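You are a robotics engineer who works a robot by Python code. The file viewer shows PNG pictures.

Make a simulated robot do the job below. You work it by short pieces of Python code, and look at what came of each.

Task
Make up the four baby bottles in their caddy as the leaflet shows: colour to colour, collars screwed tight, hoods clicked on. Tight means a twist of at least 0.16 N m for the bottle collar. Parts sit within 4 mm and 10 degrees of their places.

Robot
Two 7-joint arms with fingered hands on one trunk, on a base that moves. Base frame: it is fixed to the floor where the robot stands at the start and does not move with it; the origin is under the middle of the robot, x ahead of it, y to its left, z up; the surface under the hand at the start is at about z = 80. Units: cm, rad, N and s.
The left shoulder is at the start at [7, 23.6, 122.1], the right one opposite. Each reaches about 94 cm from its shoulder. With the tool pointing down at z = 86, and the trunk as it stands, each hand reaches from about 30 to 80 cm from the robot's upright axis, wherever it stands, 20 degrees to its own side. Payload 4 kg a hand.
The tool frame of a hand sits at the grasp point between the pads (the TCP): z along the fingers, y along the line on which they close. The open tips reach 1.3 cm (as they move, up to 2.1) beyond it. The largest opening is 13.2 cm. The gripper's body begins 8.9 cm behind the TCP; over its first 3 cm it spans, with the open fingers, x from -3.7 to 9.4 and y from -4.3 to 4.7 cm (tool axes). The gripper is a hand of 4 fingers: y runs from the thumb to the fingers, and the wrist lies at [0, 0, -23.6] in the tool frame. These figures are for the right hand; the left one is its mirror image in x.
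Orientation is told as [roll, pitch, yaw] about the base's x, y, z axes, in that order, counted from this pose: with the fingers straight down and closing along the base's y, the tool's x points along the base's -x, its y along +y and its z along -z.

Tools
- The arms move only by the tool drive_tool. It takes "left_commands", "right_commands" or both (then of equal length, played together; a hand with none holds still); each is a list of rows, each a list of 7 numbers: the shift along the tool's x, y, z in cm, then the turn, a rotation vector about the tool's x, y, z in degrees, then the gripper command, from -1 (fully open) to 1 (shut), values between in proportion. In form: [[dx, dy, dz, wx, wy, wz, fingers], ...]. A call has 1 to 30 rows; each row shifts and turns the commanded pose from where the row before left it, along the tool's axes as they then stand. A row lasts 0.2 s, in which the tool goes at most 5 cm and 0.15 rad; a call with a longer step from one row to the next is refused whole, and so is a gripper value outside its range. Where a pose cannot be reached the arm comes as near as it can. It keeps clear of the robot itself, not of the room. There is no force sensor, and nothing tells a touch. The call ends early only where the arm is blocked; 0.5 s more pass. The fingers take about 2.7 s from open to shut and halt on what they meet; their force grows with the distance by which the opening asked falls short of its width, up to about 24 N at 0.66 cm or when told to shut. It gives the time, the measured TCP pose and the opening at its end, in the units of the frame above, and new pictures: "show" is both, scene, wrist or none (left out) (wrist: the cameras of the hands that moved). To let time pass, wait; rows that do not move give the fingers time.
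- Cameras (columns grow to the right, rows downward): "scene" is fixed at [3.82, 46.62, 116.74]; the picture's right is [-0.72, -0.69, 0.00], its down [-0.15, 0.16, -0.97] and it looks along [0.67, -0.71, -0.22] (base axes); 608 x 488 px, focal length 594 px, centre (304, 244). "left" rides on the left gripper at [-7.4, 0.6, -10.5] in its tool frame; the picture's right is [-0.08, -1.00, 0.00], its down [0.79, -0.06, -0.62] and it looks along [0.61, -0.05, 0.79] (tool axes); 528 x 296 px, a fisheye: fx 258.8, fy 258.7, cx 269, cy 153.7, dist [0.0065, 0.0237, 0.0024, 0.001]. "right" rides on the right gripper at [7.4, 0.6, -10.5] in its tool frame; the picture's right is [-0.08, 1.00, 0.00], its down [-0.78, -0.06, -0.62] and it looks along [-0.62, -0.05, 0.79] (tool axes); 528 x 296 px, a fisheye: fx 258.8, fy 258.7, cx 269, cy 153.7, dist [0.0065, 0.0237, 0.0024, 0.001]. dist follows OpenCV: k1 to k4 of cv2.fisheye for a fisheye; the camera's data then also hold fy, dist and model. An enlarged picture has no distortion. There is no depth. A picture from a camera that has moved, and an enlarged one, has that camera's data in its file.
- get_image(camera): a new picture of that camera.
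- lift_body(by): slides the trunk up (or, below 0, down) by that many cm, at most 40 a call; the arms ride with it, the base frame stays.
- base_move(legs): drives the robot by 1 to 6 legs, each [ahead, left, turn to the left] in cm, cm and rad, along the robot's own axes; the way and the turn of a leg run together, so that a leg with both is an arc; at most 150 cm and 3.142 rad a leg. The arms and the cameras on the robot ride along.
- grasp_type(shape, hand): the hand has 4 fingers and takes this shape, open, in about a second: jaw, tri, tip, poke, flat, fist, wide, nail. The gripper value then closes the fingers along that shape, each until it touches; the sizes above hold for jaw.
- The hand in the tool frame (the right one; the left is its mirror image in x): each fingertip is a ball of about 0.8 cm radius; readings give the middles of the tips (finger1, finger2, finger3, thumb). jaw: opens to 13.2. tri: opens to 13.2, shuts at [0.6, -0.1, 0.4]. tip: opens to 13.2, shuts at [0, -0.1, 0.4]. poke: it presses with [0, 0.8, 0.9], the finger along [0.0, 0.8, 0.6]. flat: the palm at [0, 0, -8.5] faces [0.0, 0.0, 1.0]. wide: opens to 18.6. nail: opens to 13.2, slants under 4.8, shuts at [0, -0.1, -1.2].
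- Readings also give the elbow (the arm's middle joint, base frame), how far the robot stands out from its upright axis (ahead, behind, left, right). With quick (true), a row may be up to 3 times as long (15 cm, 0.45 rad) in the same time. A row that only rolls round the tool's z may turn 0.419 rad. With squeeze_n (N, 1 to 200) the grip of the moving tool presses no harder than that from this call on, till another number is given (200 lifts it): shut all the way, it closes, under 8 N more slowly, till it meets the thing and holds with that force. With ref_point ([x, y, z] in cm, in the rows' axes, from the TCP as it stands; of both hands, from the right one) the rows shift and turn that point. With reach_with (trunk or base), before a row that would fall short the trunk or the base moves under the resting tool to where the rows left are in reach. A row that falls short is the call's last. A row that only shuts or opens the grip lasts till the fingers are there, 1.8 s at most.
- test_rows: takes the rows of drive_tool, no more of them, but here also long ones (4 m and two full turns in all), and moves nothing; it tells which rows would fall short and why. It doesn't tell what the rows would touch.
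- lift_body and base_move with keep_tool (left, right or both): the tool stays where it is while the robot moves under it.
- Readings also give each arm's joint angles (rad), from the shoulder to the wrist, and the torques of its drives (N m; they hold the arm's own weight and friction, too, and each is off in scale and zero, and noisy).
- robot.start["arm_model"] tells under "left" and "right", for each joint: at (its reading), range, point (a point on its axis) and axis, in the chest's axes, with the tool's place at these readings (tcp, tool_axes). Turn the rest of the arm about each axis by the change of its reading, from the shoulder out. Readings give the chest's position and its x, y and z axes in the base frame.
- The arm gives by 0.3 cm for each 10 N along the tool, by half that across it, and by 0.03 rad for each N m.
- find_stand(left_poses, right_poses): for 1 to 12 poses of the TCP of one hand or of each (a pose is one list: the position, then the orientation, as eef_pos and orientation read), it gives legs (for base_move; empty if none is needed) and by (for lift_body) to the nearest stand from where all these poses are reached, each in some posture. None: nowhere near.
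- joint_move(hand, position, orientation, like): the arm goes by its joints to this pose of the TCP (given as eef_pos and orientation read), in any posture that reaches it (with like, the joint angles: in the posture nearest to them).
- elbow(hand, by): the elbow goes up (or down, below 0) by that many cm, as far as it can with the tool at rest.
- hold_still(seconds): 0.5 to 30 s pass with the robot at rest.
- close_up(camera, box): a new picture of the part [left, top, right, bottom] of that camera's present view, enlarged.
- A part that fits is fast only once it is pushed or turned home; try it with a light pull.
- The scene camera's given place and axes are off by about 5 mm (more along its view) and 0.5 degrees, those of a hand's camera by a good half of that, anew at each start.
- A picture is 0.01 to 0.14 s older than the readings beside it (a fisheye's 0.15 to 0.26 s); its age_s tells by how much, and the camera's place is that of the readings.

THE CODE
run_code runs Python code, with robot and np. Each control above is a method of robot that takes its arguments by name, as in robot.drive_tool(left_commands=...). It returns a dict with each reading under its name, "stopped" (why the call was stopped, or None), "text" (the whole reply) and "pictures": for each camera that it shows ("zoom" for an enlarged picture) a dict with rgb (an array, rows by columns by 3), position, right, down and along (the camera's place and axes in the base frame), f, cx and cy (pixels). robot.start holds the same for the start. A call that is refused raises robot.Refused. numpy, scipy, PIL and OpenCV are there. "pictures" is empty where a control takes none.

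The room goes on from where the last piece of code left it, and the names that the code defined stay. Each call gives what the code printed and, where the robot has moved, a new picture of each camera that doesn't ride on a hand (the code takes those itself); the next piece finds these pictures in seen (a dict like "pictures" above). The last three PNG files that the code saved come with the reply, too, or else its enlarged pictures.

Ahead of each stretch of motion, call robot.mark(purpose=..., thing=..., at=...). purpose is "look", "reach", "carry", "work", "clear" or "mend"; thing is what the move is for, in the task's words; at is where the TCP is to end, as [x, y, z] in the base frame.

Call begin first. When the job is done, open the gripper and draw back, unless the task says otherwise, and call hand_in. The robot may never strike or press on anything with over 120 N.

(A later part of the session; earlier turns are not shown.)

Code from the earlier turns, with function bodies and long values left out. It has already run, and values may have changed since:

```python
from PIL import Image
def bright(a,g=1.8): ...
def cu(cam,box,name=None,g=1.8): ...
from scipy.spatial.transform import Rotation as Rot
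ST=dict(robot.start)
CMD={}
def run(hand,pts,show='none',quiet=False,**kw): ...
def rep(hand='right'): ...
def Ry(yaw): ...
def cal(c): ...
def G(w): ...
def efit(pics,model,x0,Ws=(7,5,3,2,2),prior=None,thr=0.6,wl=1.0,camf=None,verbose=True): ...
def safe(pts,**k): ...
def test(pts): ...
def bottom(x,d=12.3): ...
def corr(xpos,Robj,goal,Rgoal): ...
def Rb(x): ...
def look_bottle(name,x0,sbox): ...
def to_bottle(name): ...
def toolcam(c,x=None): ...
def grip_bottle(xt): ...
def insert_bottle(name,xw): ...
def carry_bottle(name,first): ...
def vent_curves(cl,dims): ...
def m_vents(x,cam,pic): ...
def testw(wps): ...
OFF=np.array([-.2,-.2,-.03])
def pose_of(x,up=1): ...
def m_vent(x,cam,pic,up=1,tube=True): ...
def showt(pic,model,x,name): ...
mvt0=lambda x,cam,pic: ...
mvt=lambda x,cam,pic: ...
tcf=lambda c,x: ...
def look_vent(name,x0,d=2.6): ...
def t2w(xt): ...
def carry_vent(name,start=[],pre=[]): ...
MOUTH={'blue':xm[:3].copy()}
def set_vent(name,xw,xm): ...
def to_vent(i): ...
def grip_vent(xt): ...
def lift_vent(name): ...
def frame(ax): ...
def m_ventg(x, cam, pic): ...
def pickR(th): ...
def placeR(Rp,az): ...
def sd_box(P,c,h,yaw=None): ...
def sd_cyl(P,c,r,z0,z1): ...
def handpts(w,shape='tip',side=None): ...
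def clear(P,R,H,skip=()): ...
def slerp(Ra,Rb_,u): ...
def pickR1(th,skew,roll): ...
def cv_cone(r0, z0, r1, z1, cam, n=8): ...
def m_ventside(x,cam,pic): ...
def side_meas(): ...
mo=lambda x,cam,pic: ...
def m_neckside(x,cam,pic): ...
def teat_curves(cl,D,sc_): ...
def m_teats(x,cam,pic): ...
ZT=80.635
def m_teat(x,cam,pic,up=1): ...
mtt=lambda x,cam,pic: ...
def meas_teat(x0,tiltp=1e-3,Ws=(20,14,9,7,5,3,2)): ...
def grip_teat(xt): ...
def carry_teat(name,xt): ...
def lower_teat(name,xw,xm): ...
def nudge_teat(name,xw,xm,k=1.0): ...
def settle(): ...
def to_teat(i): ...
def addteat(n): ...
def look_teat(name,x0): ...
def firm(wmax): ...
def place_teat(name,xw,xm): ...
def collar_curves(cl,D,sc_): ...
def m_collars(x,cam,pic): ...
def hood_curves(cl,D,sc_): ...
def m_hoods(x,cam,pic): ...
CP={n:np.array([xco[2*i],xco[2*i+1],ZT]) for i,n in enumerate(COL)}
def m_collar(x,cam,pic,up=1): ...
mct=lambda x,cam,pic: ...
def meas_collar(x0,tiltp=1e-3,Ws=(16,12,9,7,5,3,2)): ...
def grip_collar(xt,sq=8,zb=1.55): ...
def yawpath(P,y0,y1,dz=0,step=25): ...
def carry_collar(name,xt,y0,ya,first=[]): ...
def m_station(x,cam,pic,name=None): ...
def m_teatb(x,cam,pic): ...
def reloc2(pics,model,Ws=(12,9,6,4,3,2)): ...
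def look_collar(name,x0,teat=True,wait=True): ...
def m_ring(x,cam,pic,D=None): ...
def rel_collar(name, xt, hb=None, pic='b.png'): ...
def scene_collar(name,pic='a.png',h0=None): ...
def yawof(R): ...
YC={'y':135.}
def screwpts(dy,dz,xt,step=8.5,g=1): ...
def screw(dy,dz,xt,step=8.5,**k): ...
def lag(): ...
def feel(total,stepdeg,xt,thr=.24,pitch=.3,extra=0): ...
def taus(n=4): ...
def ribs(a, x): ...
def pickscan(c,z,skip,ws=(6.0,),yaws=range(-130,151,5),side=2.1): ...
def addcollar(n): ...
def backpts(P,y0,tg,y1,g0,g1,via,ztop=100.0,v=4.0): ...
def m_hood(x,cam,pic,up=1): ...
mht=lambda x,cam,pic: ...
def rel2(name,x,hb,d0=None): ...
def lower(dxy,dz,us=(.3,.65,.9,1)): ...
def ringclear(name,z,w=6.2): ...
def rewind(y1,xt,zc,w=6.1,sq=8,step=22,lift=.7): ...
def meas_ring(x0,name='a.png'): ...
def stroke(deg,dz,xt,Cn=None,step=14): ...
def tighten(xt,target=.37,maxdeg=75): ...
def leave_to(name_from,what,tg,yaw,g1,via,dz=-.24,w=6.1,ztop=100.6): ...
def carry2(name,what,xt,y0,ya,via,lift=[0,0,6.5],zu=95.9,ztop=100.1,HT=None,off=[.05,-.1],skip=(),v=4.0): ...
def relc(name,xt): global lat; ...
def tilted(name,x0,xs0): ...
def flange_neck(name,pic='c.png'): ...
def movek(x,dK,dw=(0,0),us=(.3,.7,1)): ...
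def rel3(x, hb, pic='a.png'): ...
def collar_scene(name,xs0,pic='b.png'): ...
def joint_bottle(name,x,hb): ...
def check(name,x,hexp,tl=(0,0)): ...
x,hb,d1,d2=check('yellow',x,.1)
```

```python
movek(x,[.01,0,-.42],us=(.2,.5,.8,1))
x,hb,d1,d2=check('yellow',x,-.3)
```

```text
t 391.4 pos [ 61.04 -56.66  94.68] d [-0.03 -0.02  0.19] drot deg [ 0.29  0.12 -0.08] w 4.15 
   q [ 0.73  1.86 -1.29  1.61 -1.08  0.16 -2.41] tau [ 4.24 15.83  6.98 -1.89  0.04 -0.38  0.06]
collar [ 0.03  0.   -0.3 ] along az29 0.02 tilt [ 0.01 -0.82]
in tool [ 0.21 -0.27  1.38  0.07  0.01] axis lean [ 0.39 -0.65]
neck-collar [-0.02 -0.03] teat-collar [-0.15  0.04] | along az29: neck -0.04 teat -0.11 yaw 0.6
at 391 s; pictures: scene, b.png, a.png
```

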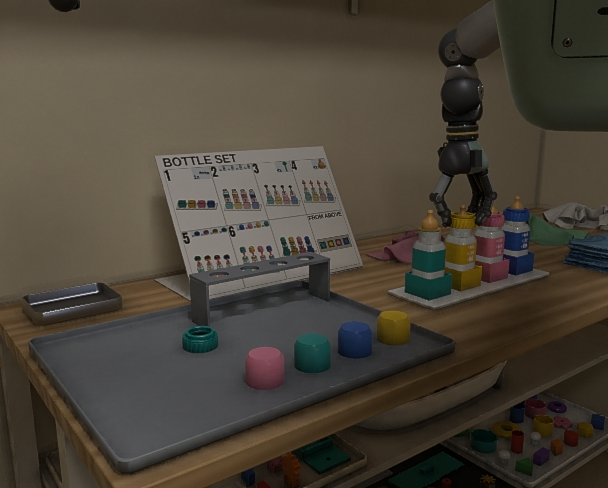

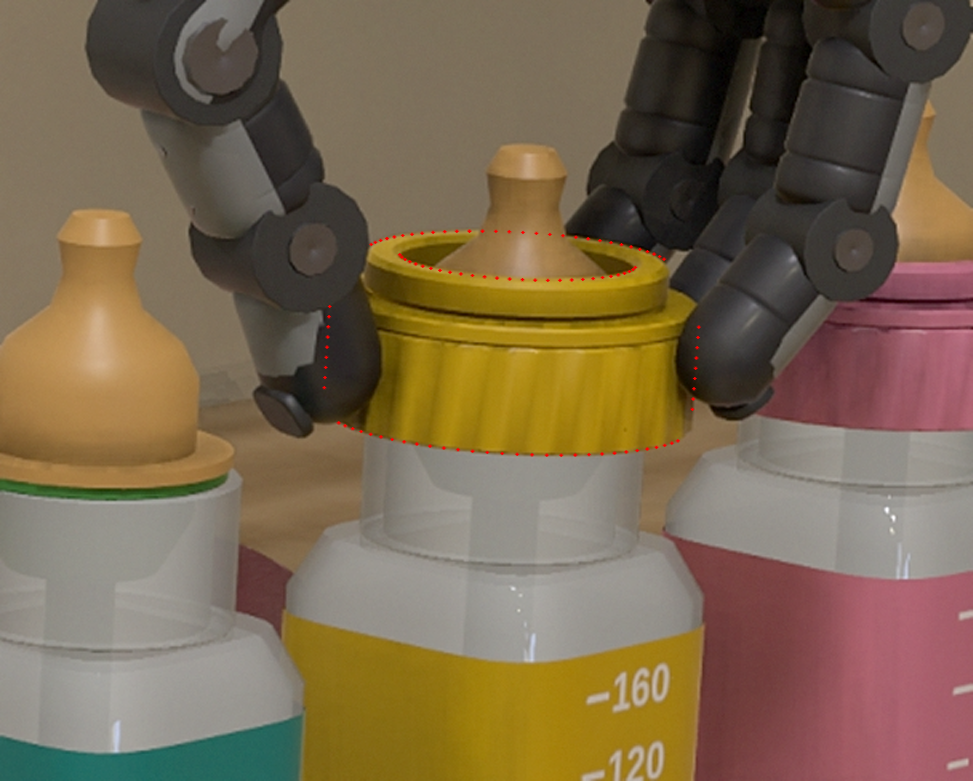

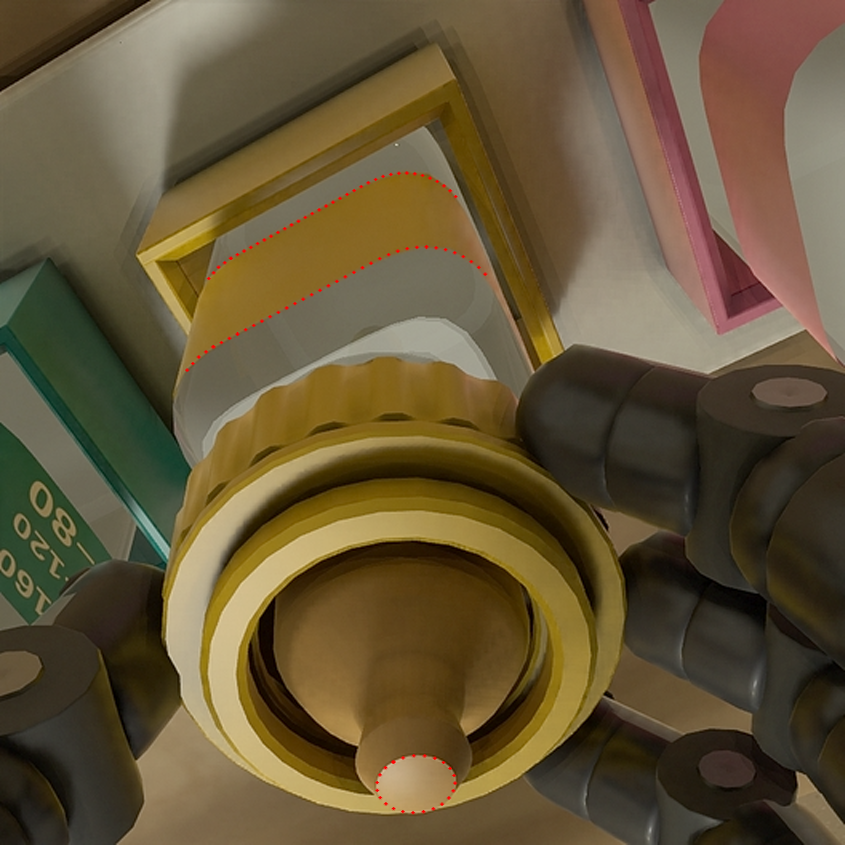

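```python
movek(x,[0,0,-.47],us=(.4,.8,1))
x,hb,d1,d2=check('yellow',x,-.49)
def spinpts(deg,dz,x,step=8.3,Cn=None):
    P,R=CMD['right']; K=P+R@x[:3]; n=int(np.ceil(abs(deg)/step)); w=np.array([.5]+[1]*(n-1)+[.5]); pts=[]
    for u in np.cumsum(w)/w.sum():
        Rk=Rot.from_rotvec([0,0,-np.radians(deg*u)]).as_matrix()@R; pts.append((K+[0,0,dz*u]-Rk@x[:3],Rk,1))
    return pts
for d in(120,280,300,315):
    pts=spinpts(d,-.2,x); print(d,test(pts),min(clear(p_+[0.1,0.1,.3],R_,handpts(5.3,'jaw',1.5),('top yellow','neck yellow'))[0] for p_,R_,_ in pts))
P,R=CMD['right']; print(P+R@x[:3])
```

```text
t 392.8 pos [ 60.95 -56.71  94.42] d [-0.12 -0.07  0.4 ] drot deg [ 0.26  0.07 -0.08] w 4.15 
   q [ 0.72  1.86 -1.29  1.61 -1.07  0.16 -2.41] tau [ 2.99 14.21  5.63 -1.3  -0.06 -0.32  0.04]
collar [ 0.04  0.   -0.49] along az29 0.04 tilt [-0.31 -0.57]
in tool [ 0.21 -0.28  1.34  0.07  0.  ] axis lean [ 0.58 -0.46]
neck-collar [-0.02 -0.01] teat-collar [-0.15  0.03] | along az29: neck -0.02 teat -0.11 yaw 0.6
120 every row is in reach (1.22, 'coll pink', (2.0, 4.0, -1.0))
280 every row is in reach (1.14, 'coll pink', (0.0, -5.0, -2.0))
300 every row is in reach (1.13, 'coll pink', (-2.0, 4.0, -1.0))
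315 every row is in reach (1.01, 'coll pink', (-2.0, 4.0, -1.0))
[ 61.32 -56.58  92.67]
at 393 s; pictures: scene, b.png, a.png
```

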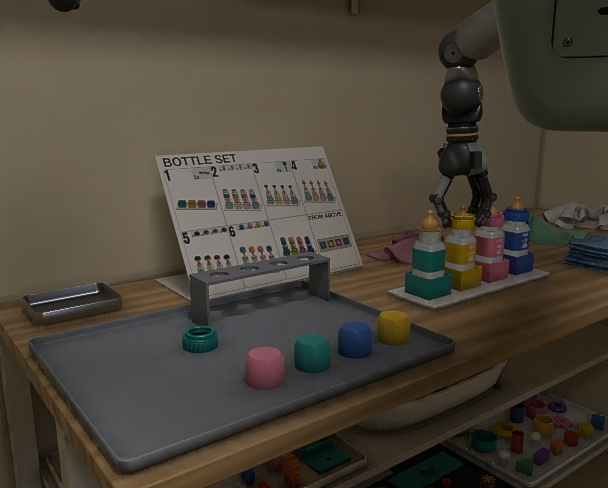

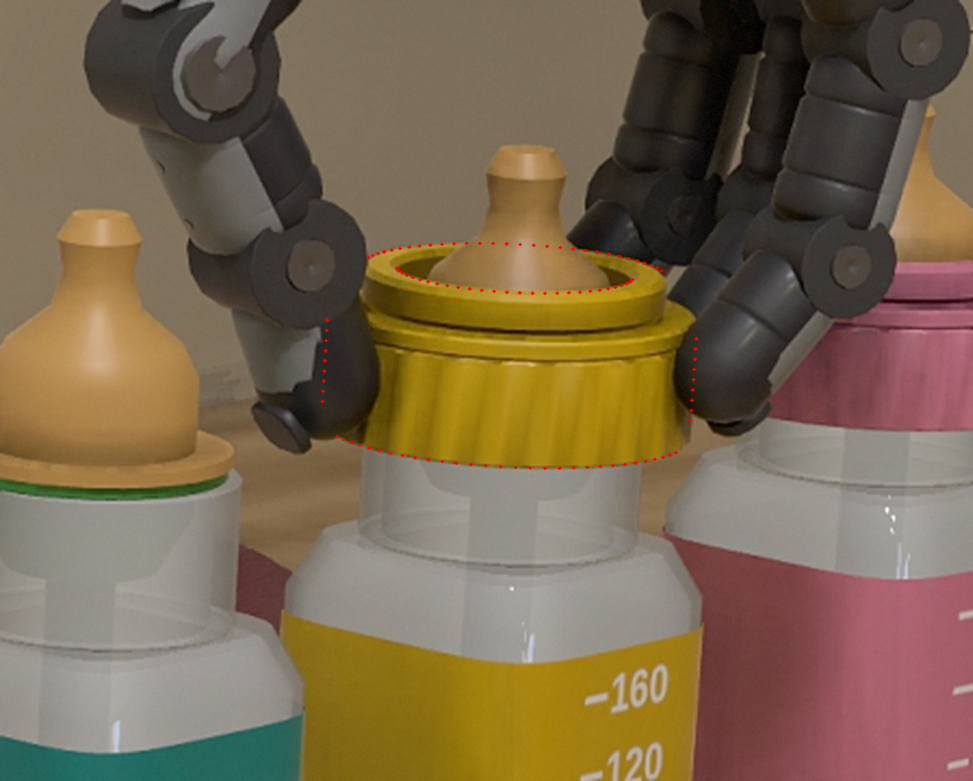

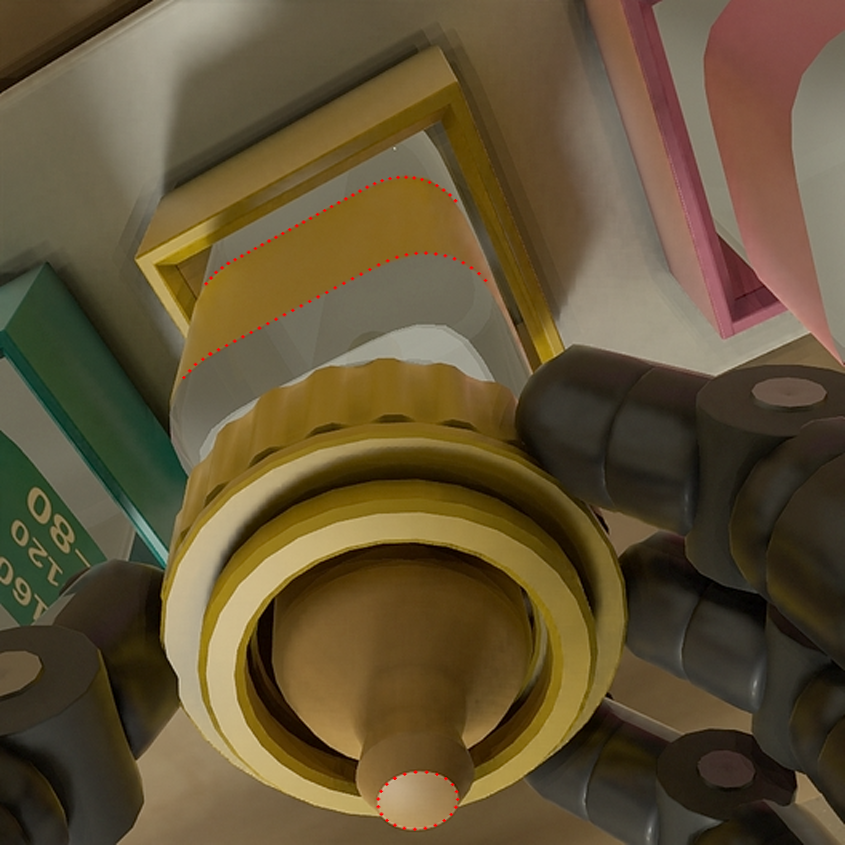

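```python
robot.mark(purpose='work',thing='yellow collar',at=[61.1,-56.5,94.0])
xo=x-[.07,-.06,0,0,0]; TOT=[0.]
safe(spinpts(190,-.14,xo)); YC['y']-=190; TOT[0]+=190
h=scene_collar('yellow','b.png',h0=-.65); xq=efit([cu('right',[170,40,370,230],'a.png')],m_ring,x,camf=tcf,prior=[9,9,9,1,1],Ws=(8,5,3,2,2))
```

```text
t 398.0 pos [ 61.18 -56.59  94.3 ] d [-0.22 -0.01  0.42] drot deg [-0.05  0.24  0.04] w 4.15 
   q [ 1.18  1.9  -1.65  1.58 -1.07  0.16  0.79] tau [ 1.57  5.42  6.03 -0.48  0.34 -0.22  0.12]
underside -0.63 cmd 0.32 collar dx -0.04 tilt [-0.35 -0.3 ] | bottle dx -0.02 dz 0.03 yaw -8.4 tilt [-0.34 -0.12]
  fit [ 0.199 -0.278  1.264  0.068 -0.003] n 149 inl 0.86 med 0.28
at 398 s; pictures: scene, b.png, a.png
```

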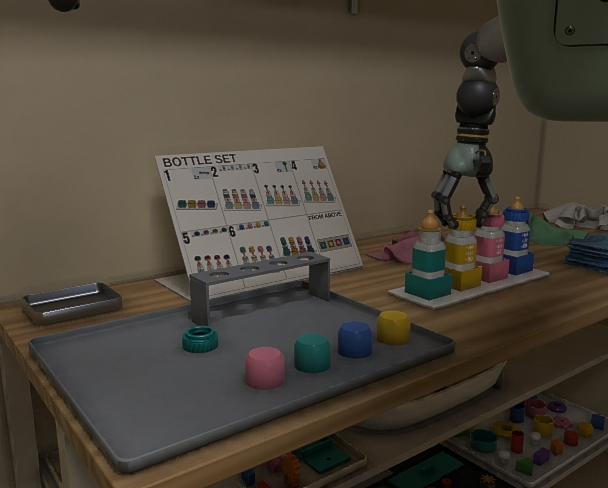

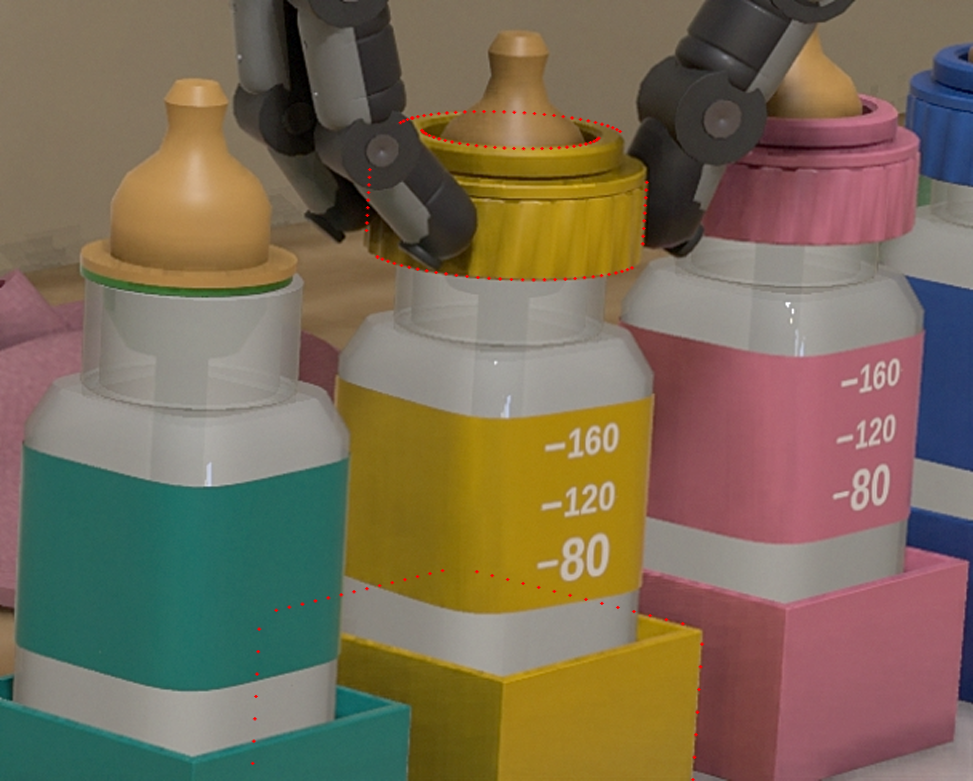

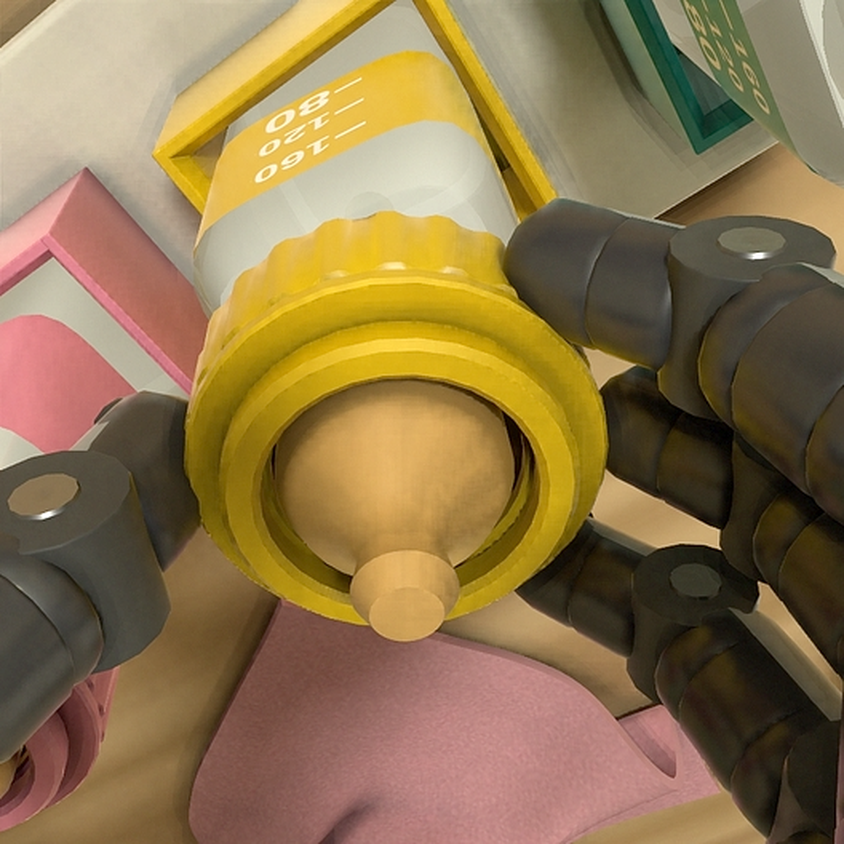

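```python
safe(spinpts(120,.05,xo)); YC['y']-=120; TOT[0]+=120
h=scene_collar('yellow','b.png',h0=-.74)
def rewind(y1,Cn,zc,w=6.1,sq=8,step=22,lift=.7,dz0=.12):
    P,R=CMD['right']; g=G(w); y0=YC['y']; P1=P+[0,0,dz0]
    R2=Ry(np.radians(y1)); P2=np.r_[Cn[:2],zc]-R2@np.r_[-.03,-.06,0]; Pm=np.r_[Cn[:2],zc+lift]
    pts=[(P1,R,1),(P1,R,g),(Pm,Ry(np.radians(y0+6)),g)]
    n=int(np.ceil((y1-y0-14)/step))
    pts+=[(Pm,Ry(np.radians(y0+6+(y1-y0-14)*k/n)),g) for k in range(1,n+1)]
    pts+=[((Pm+P2)/2,Ry(np.radians(y1-1)),g),(P2,R2,g)]+[(P2,R2,1)]*4
    r=safe(pts,squeeze_n=sq); YC['y']=y1; print(r['right_fingertips'])
Cn=np.array([61.2,-56.54])
rewind(150,Cn,94.12)
xt=meas_ring(np.array([.15,-.15,1.42])); h=scene_collar('yellow','c.png',h0=-.74)
```

```text
t 401.5 pos [ 61.05 -56.92  94.07] d [-0.11 -0.17  0.14] drot deg [0.31 0.07 0.23] w 4.15 
   q [ 1.43  1.89 -1.76  1.61 -1.23 -0.04  2.9 ] tau [ 1.22  2.35  7.16 -0.64 -0.15 -0.5   0.13]
underside -0.74 cmd 0.37 collar dx -0.04 tilt [-0.41 -0.29] | bottle dx -0.04 dz 0.03 yaw -8.8 tilt [-0.34 -0.24]
t 408.5 pos [ 61.2  -56.82  94.2 ] d [ 0.   -0.21  0.08] drot deg [ 0.2   0.35 -0.17] w 4.2 
   q [ 0.76  1.88 -1.37  1.6  -0.99  0.21 -2.43] tau [ 3.31 14.52  7.1  -1.58  0.09 -0.43  0.12]
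[[2.29, 2.42, 0.47], [0.01, 3.27, 0.48], [-2.32, 2.38, 0.51], [-0.06, -3.32, 0.39]]
  fit [ 0.125 -0.064  1.251  0.    -0.004] n 155 inl 0.93 med 0.26
underside -0.72 cmd 0.56 collar dx -0.04 tilt [-0.19 -0.35] | bottle dx -0.05 dz 0.04 yaw -8.6 tilt [-0.35 -0.25]
at 408 s; pictures: scene, b.png, a.png, c.png
```

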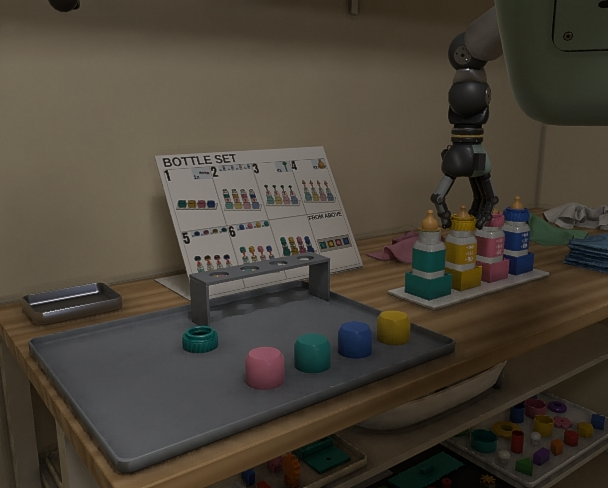

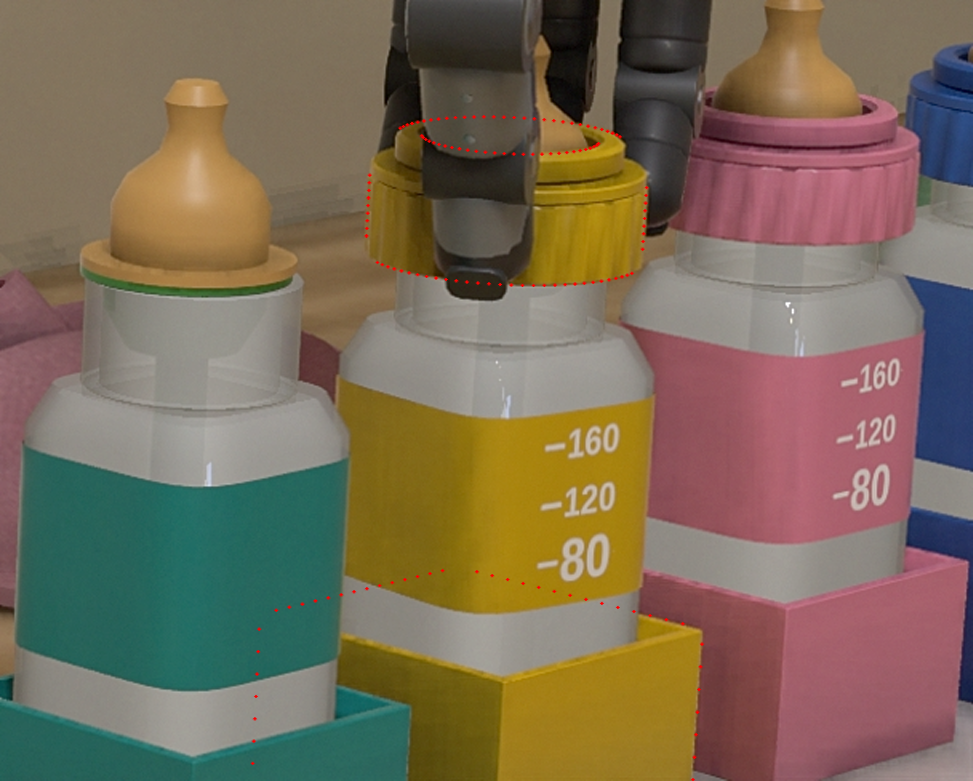

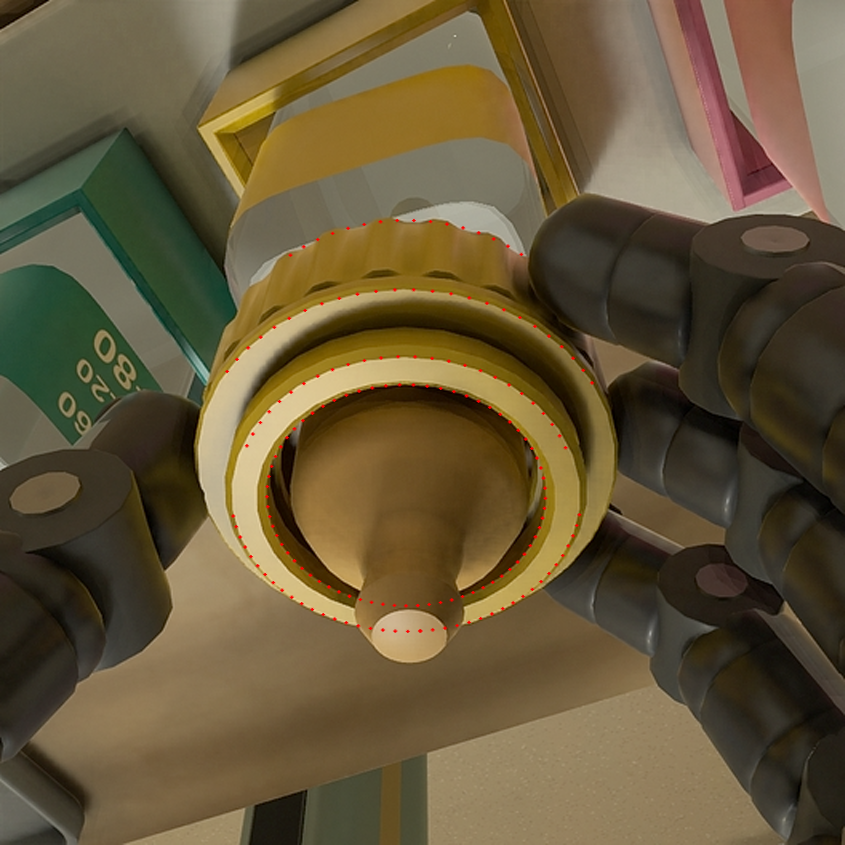

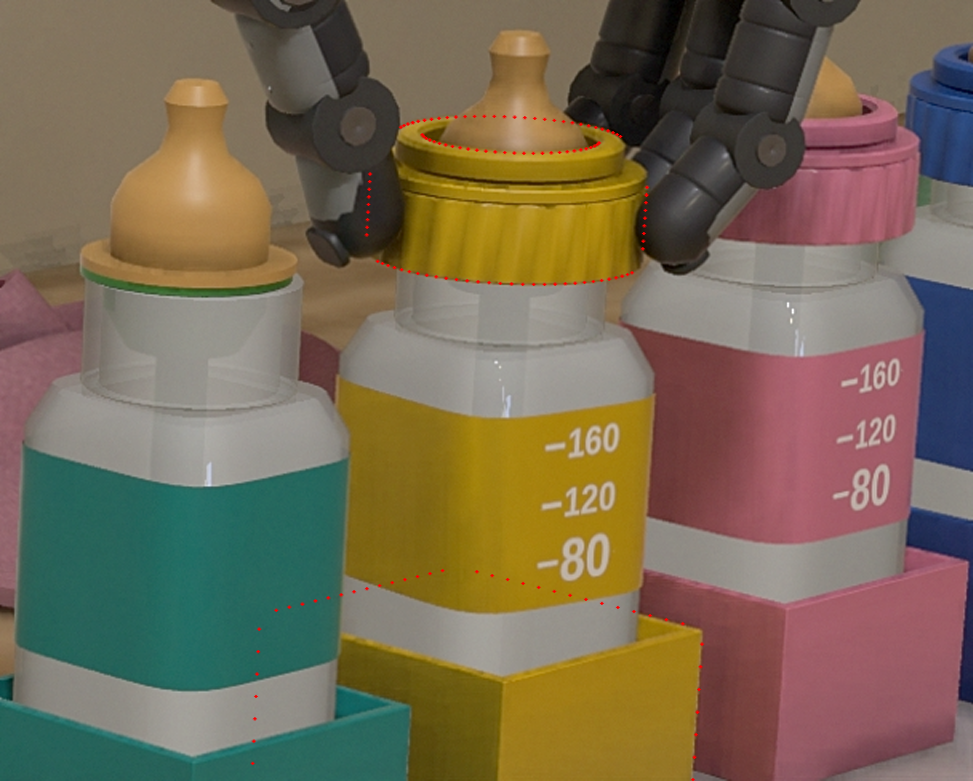

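```python
stroke(305,-.3,xt[:2]-[.06,-.03],Cn=Cn+[.03,.03]); h=scene_collar('yellow','b.png',h0=-.98)
assert -1.08<h<-.88 and ST['right_joint torques'][6]<.22
rewind(85,Cn+[.03,.03],93.95)
xt=meas_ring(np.array([.15,-.15,1.35])); a0=cu('right',[170,40,370,230]); o=xt[:2]-[.06,-.03]
stroke(75,-.12,o,Cn=Cn+[.03,.03],step=11)
tighten(o,maxdeg=42)
a3=cu('right',[170,40,370,230])
im=np.vstack([bright(a['rgb'],1.5)[90:240] for a in(a0,a3)]); Image.fromarray(im).resize((im.shape[1]*2,im.shape[0]*2),Image.LANCZOS).save('c.png')
h=scene_collar('yellow','b.png',h0=-1.08)
```

```text
t 413.5 pos [ 60.92 -56.63  93.83] d [-0.27 -0.06  0.01] drot deg [ 0.08 -0.03 -0.04] w 4.26 
   q [ 1.39  1.87 -1.74  1.56 -1.23  0.06  2.78] tau [ 3.28  2.9   7.42  0.4  -0.04  0.07  0.13]
total 615.0 yaw -155
underside -0.94 cmd 0.26 collar dx -0.04 tilt [-0.41 -0.23] | bottle dx -0.03 dz 0.07 yaw -8.9 tilt [-0.48 -0.25]
t 419.8 pos [ 61.17 -56.78  93.87] d [ 0.   -0.25 -0.08] drot deg [ 0.17 -0.01  0.14] w 4.26 
   q [ 0.9   1.88 -1.45  1.6  -1.04  0.18 -1.32] tau [ 3.29 12.51  7.12 -1.68  0.46 -0.42  0.14]
[[2.32, 2.24, 0.49], [0.01, 3.27, 0.48], [-2.33, 2.28, 0.53], [0.02, -3.41, 0.32]]
  fit [ 0.14  -0.089  1.329 -0.009 -0.011] n 148 inl 0.84 med 0.43
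t 421.9 pos [ 61.18 -56.66  93.8 ] d [-0.12 -0.2  -0.03] drot deg [0.24 0.28 0.03] w 4.18 
   q [ 1.06  1.86 -1.54  1.57 -1.1   0.14 -0.04] tau [ 2.86 10.71  7.55 -1.47  0.5  -0.24  0.13]
total 690.0 yaw 10
total 707 yaw -7 tau7 0.19 lag 0.24 dz -0.04
total 718 yaw -18 tau7 0.24 lag 0.24 dz -0.03
total 726 yaw -26 tau7 0.35 lag 0.62 dz -0.03
total 733 yaw -33 tau7 0.44 lag 0.69 dz -0.02
underside -1.06 cmd 0.24 collar dx -0.04 tilt [-0.19 -0.45] | bottle dx -0.04 dz 0.04 yaw -9.0 tilt [-0.25 -0.24]
at 425 s; pictures: scene, a.png, c.png, b.png
```

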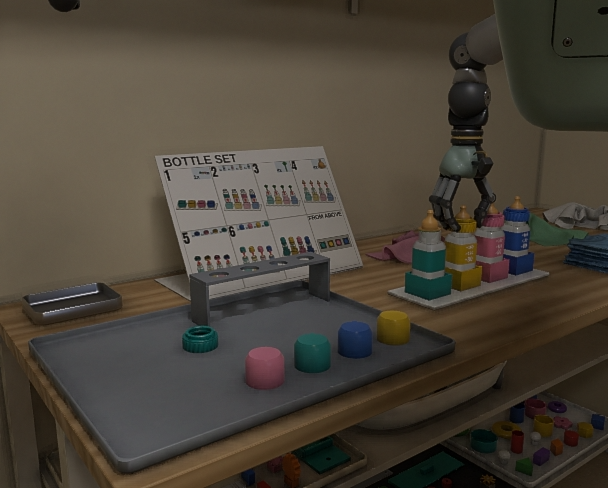

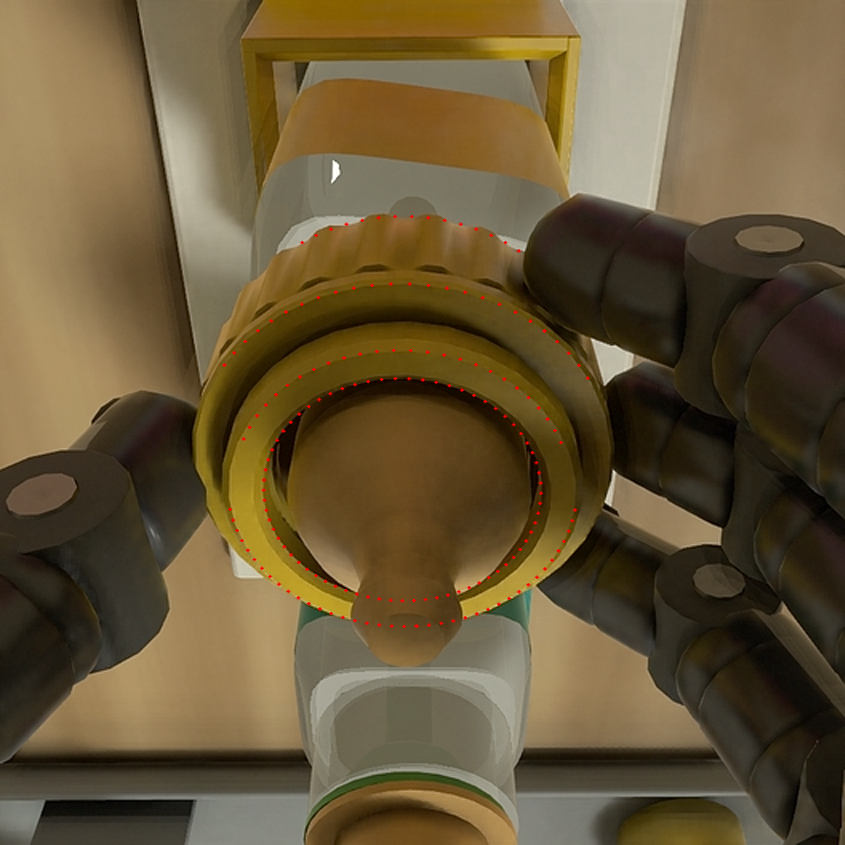

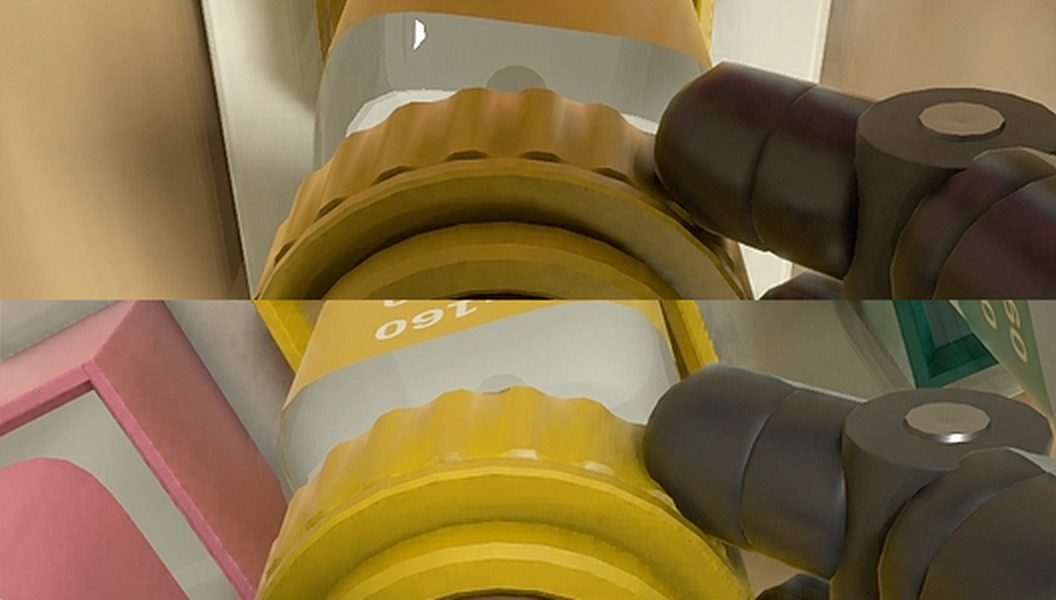

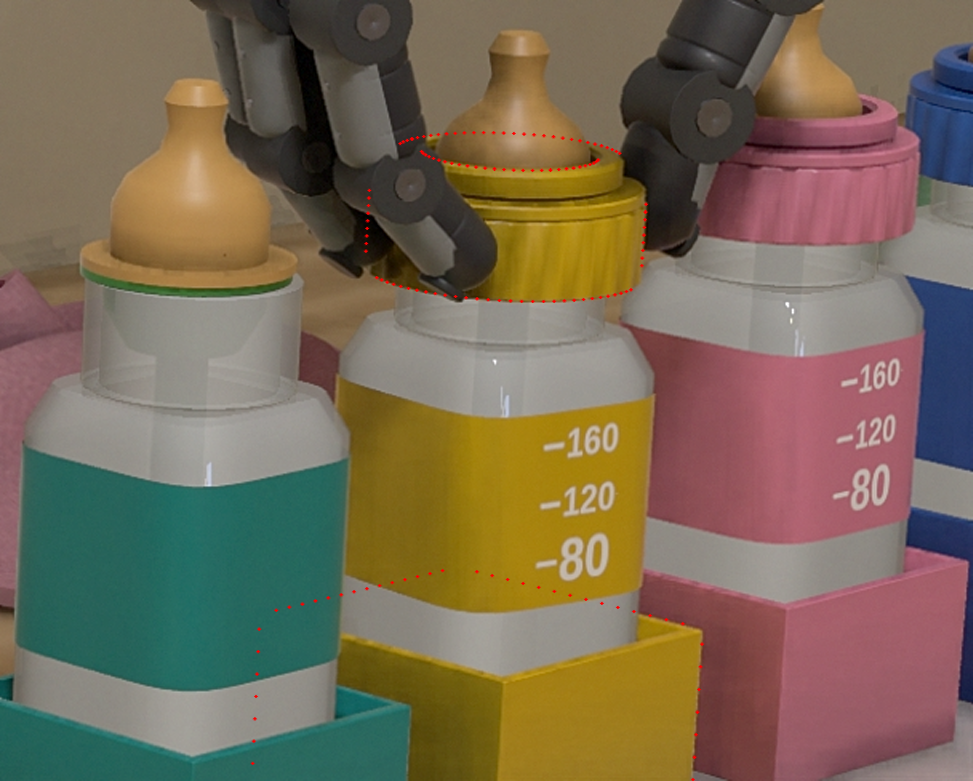

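```python
run('right',screwpts(10.5,.15,o,step=3.5),quiet=True); YC['y']+=10.5; settle(); rep()
a4=cu('right',[170,40,370,230])
im=np.vstack([bright(a['rgb'],1.5)[40:240] for a in(a3,a4)]); Image.fromarray(im).resize((im.shape[1]*2,im.shape[0]*2),Image.LANCZOS).save('c.png')
h=scene_collar('yellow','b.png',h0=-.95); addcollar('yellow')
pickscan(CP['teal'],ZT+1.45,('tray','table','collar teal'),ws=(6.4,),yaws=range(-45,151,15))
v=MOUTH['teal']-np.array(cal(seen['scene'])['position']); v[2]=0; v/=np.linalg.norm(v); lat=np.array([v[1],-v[0],0]); print(lat)
xf,xn_=flange_neck('teal','a.png')
```

```text
t 426.5 pos [ 61.18 -56.7   94.09] d [-0.14 -0.19  0.15] drot deg [0.08 0.34 0.27] w 4.16 
   q [ 1.1   1.87 -1.56  1.57 -1.13  0.13  0.51] tau [ 3.31  8.97  7.64 -1.17  0.14 -0.29  0.09]
underside -0.86 cmd 0.39 collar dx -0.09 tilt [-0.13  0.12] | bottle dx -0.05 dz 0.26 yaw -1.5 tilt [-0.46 -0.24]
-45 [(3.61, 'rack', (-2.0, 2.0, 0.0))]
-30 [(3.88, 'rack', (0.0, -1.0, -12.0))]
-15 [(3.59, 'rack', (0.0, -4.0, -7.0))]
0 [(2.23, 'rack', (0.0, -6.0, -5.0))]
15 [(0.76, 'rack', (0.0, -6.0, -5.0))]
60 [(0.49, 'rack', (0.0, -6.0, -5.0))]
75 [(1.99, 'rack', (0.0, -6.0, -5.0))]
90 [(3.26, 'rack', (0.0, -4.0, -7.0))]
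105 [(2.64, 'rack', (8.0, 1.0, -11.0))]
120 [(2.34, 'rack', (8.0, 1.0, -11.0))]
135 [(2.34, 'rack', (8.0, 1.0, -11.0))]
150 [(2.35, 'rack', (8.0, 1.0, -11.0))]
[-0.85 -0.53  0.  ]
flange 0.127 r 2.02 neck 0.000 r 2.04 (along az29)
at 427 s; pictures: scene, c.png, b.png, a.png
```

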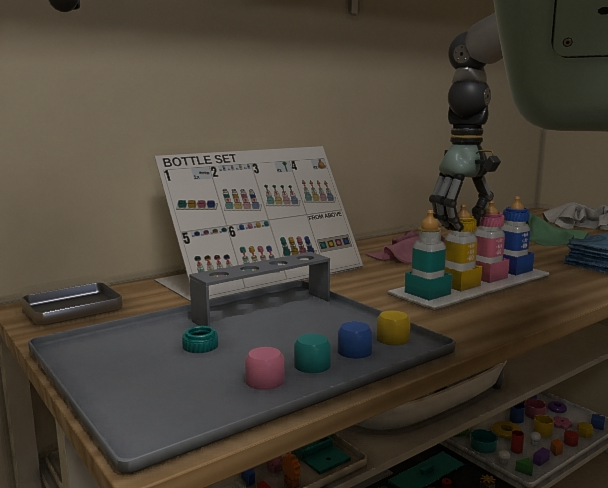

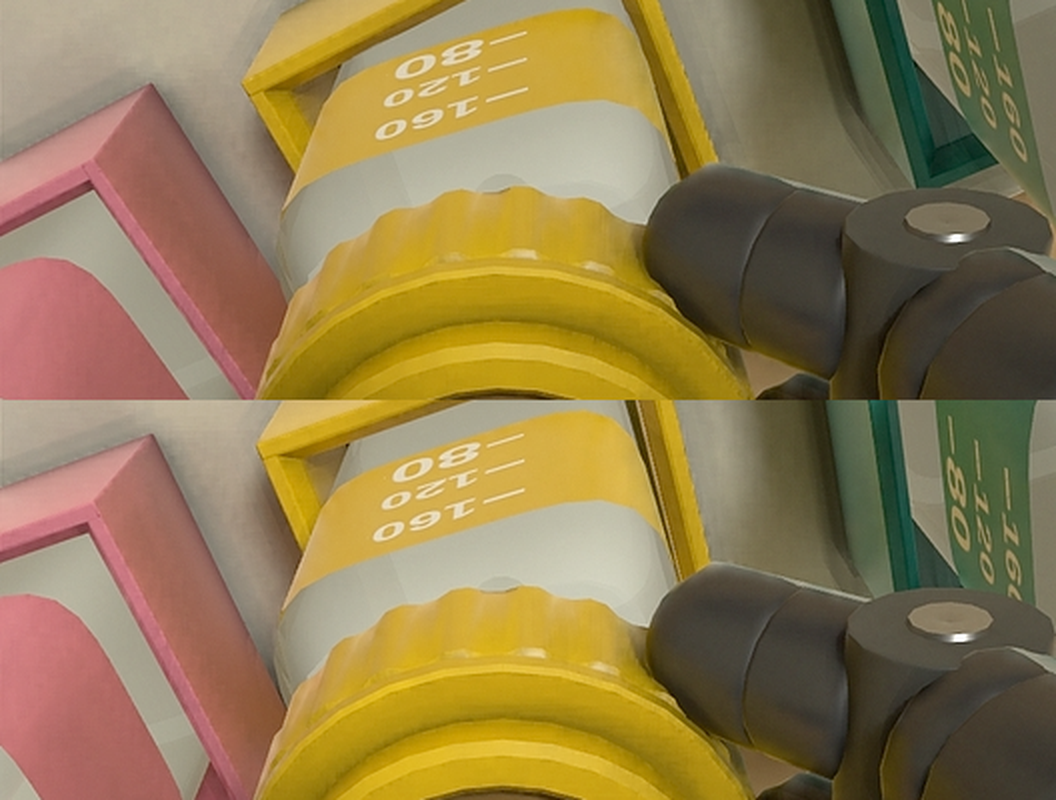

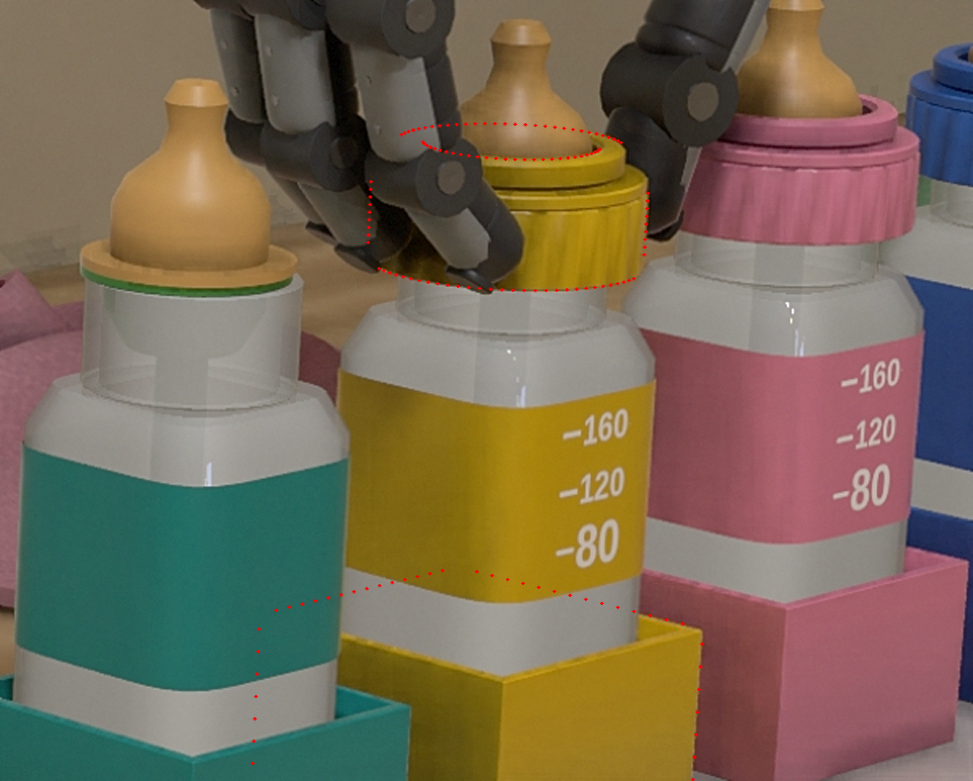

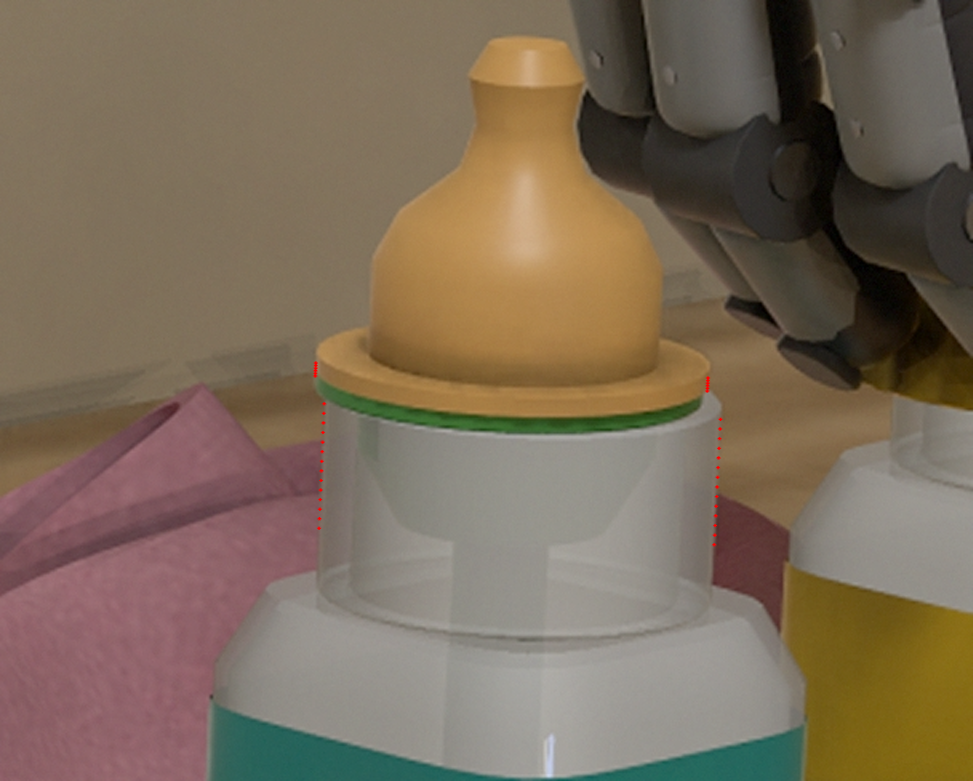

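```python
leave_to('yellow collar','teal collar',CP['teal']+OFF+[0,0,4.6],110,G(6.4),[([66,-44,100.6],9,.25),([68,-26,95],7,.6)],dz=-.25,ztop=100.8)
xt=meas_ring(np.array([0,0,4.7]))
h=scene_collar('yellow','b.png',h0=-1.08)
```

```text
(0.35, 'rack', (0.0, -4.0, -0.0))
Traceback (most recent call last):
  File "code161", line 2, in <module>
    leave_to('yellow collar','teal collar',CP['teal']+OFF+[0,0,4.6],110,G(6.4),[([66,-44,100.6],9,.25),([68,-26,95],7,.6)],dz=-.25,ztop=100.8)
    ~~~~~~~~^^^^^^^^^^^^^^^^^^^^^^^^^^^^^^^^^^^^^^^^^^^^^^^^^^^^^^^^^^^^^^^^^^^^^^^^^^^^^^^^^^^^^^^^^^^^^^^^^^^^^^^^^^^^^^^^^^^^^^^^^^^^^^^^^^
  File "code135", line 5, in leave_to
    c=min(clear(p_,R_,handpts(6.3,'jaw'),('tray','table'))[0] for p_,R_,_ in pts[3:]); print(c); assert c[0]>.5
                                                                                                        ^^^^^^^
AssertionError
at 427 s; pictures: none, as the robot has not moved
```

```python
leave_to('yellow collar','teal collar',CP['teal']+OFF+[0,0,4.6],110,G(6.4),[([65,-44,100.6],9,.25),([66.5,-26,97.5],7,.55),([71,-9,92.5],2,.88)],dz=-.25,ztop=100.8)
xt=meas_ring(np.array([0,0,4.7]))
h=scene_collar('yellow','b.png',h0=-1.08)
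```

```text
(1.48, 'collar teal', (0.0, -4.0, 0.0))
t 433.9 pos [74.17 -3.42 85.41] d [-0.06 -0.23  0.2 ] drot deg [0.11 0.04 0.01] w 6.32 
   q [ 1.39  0.65 -1.83  1.43 -1.18 -0.09 -0.76] tau [22.18  1.03  7.75  0.97  0.03 -0.24  0.03]
  fit [ 0.076 -0.293  4.776 -0.001 -0.008] n 158 inl 0.82 med 0.27
underside -1.07 cmd -8.35 collar dx -0.12 tilt [-0.22 -0.23] | bottle dx -0.09 dz 0.04 yaw -0.8 tilt [-0.27 -0.27]
at 434 s; pictures: scene, a.png, b.png
```

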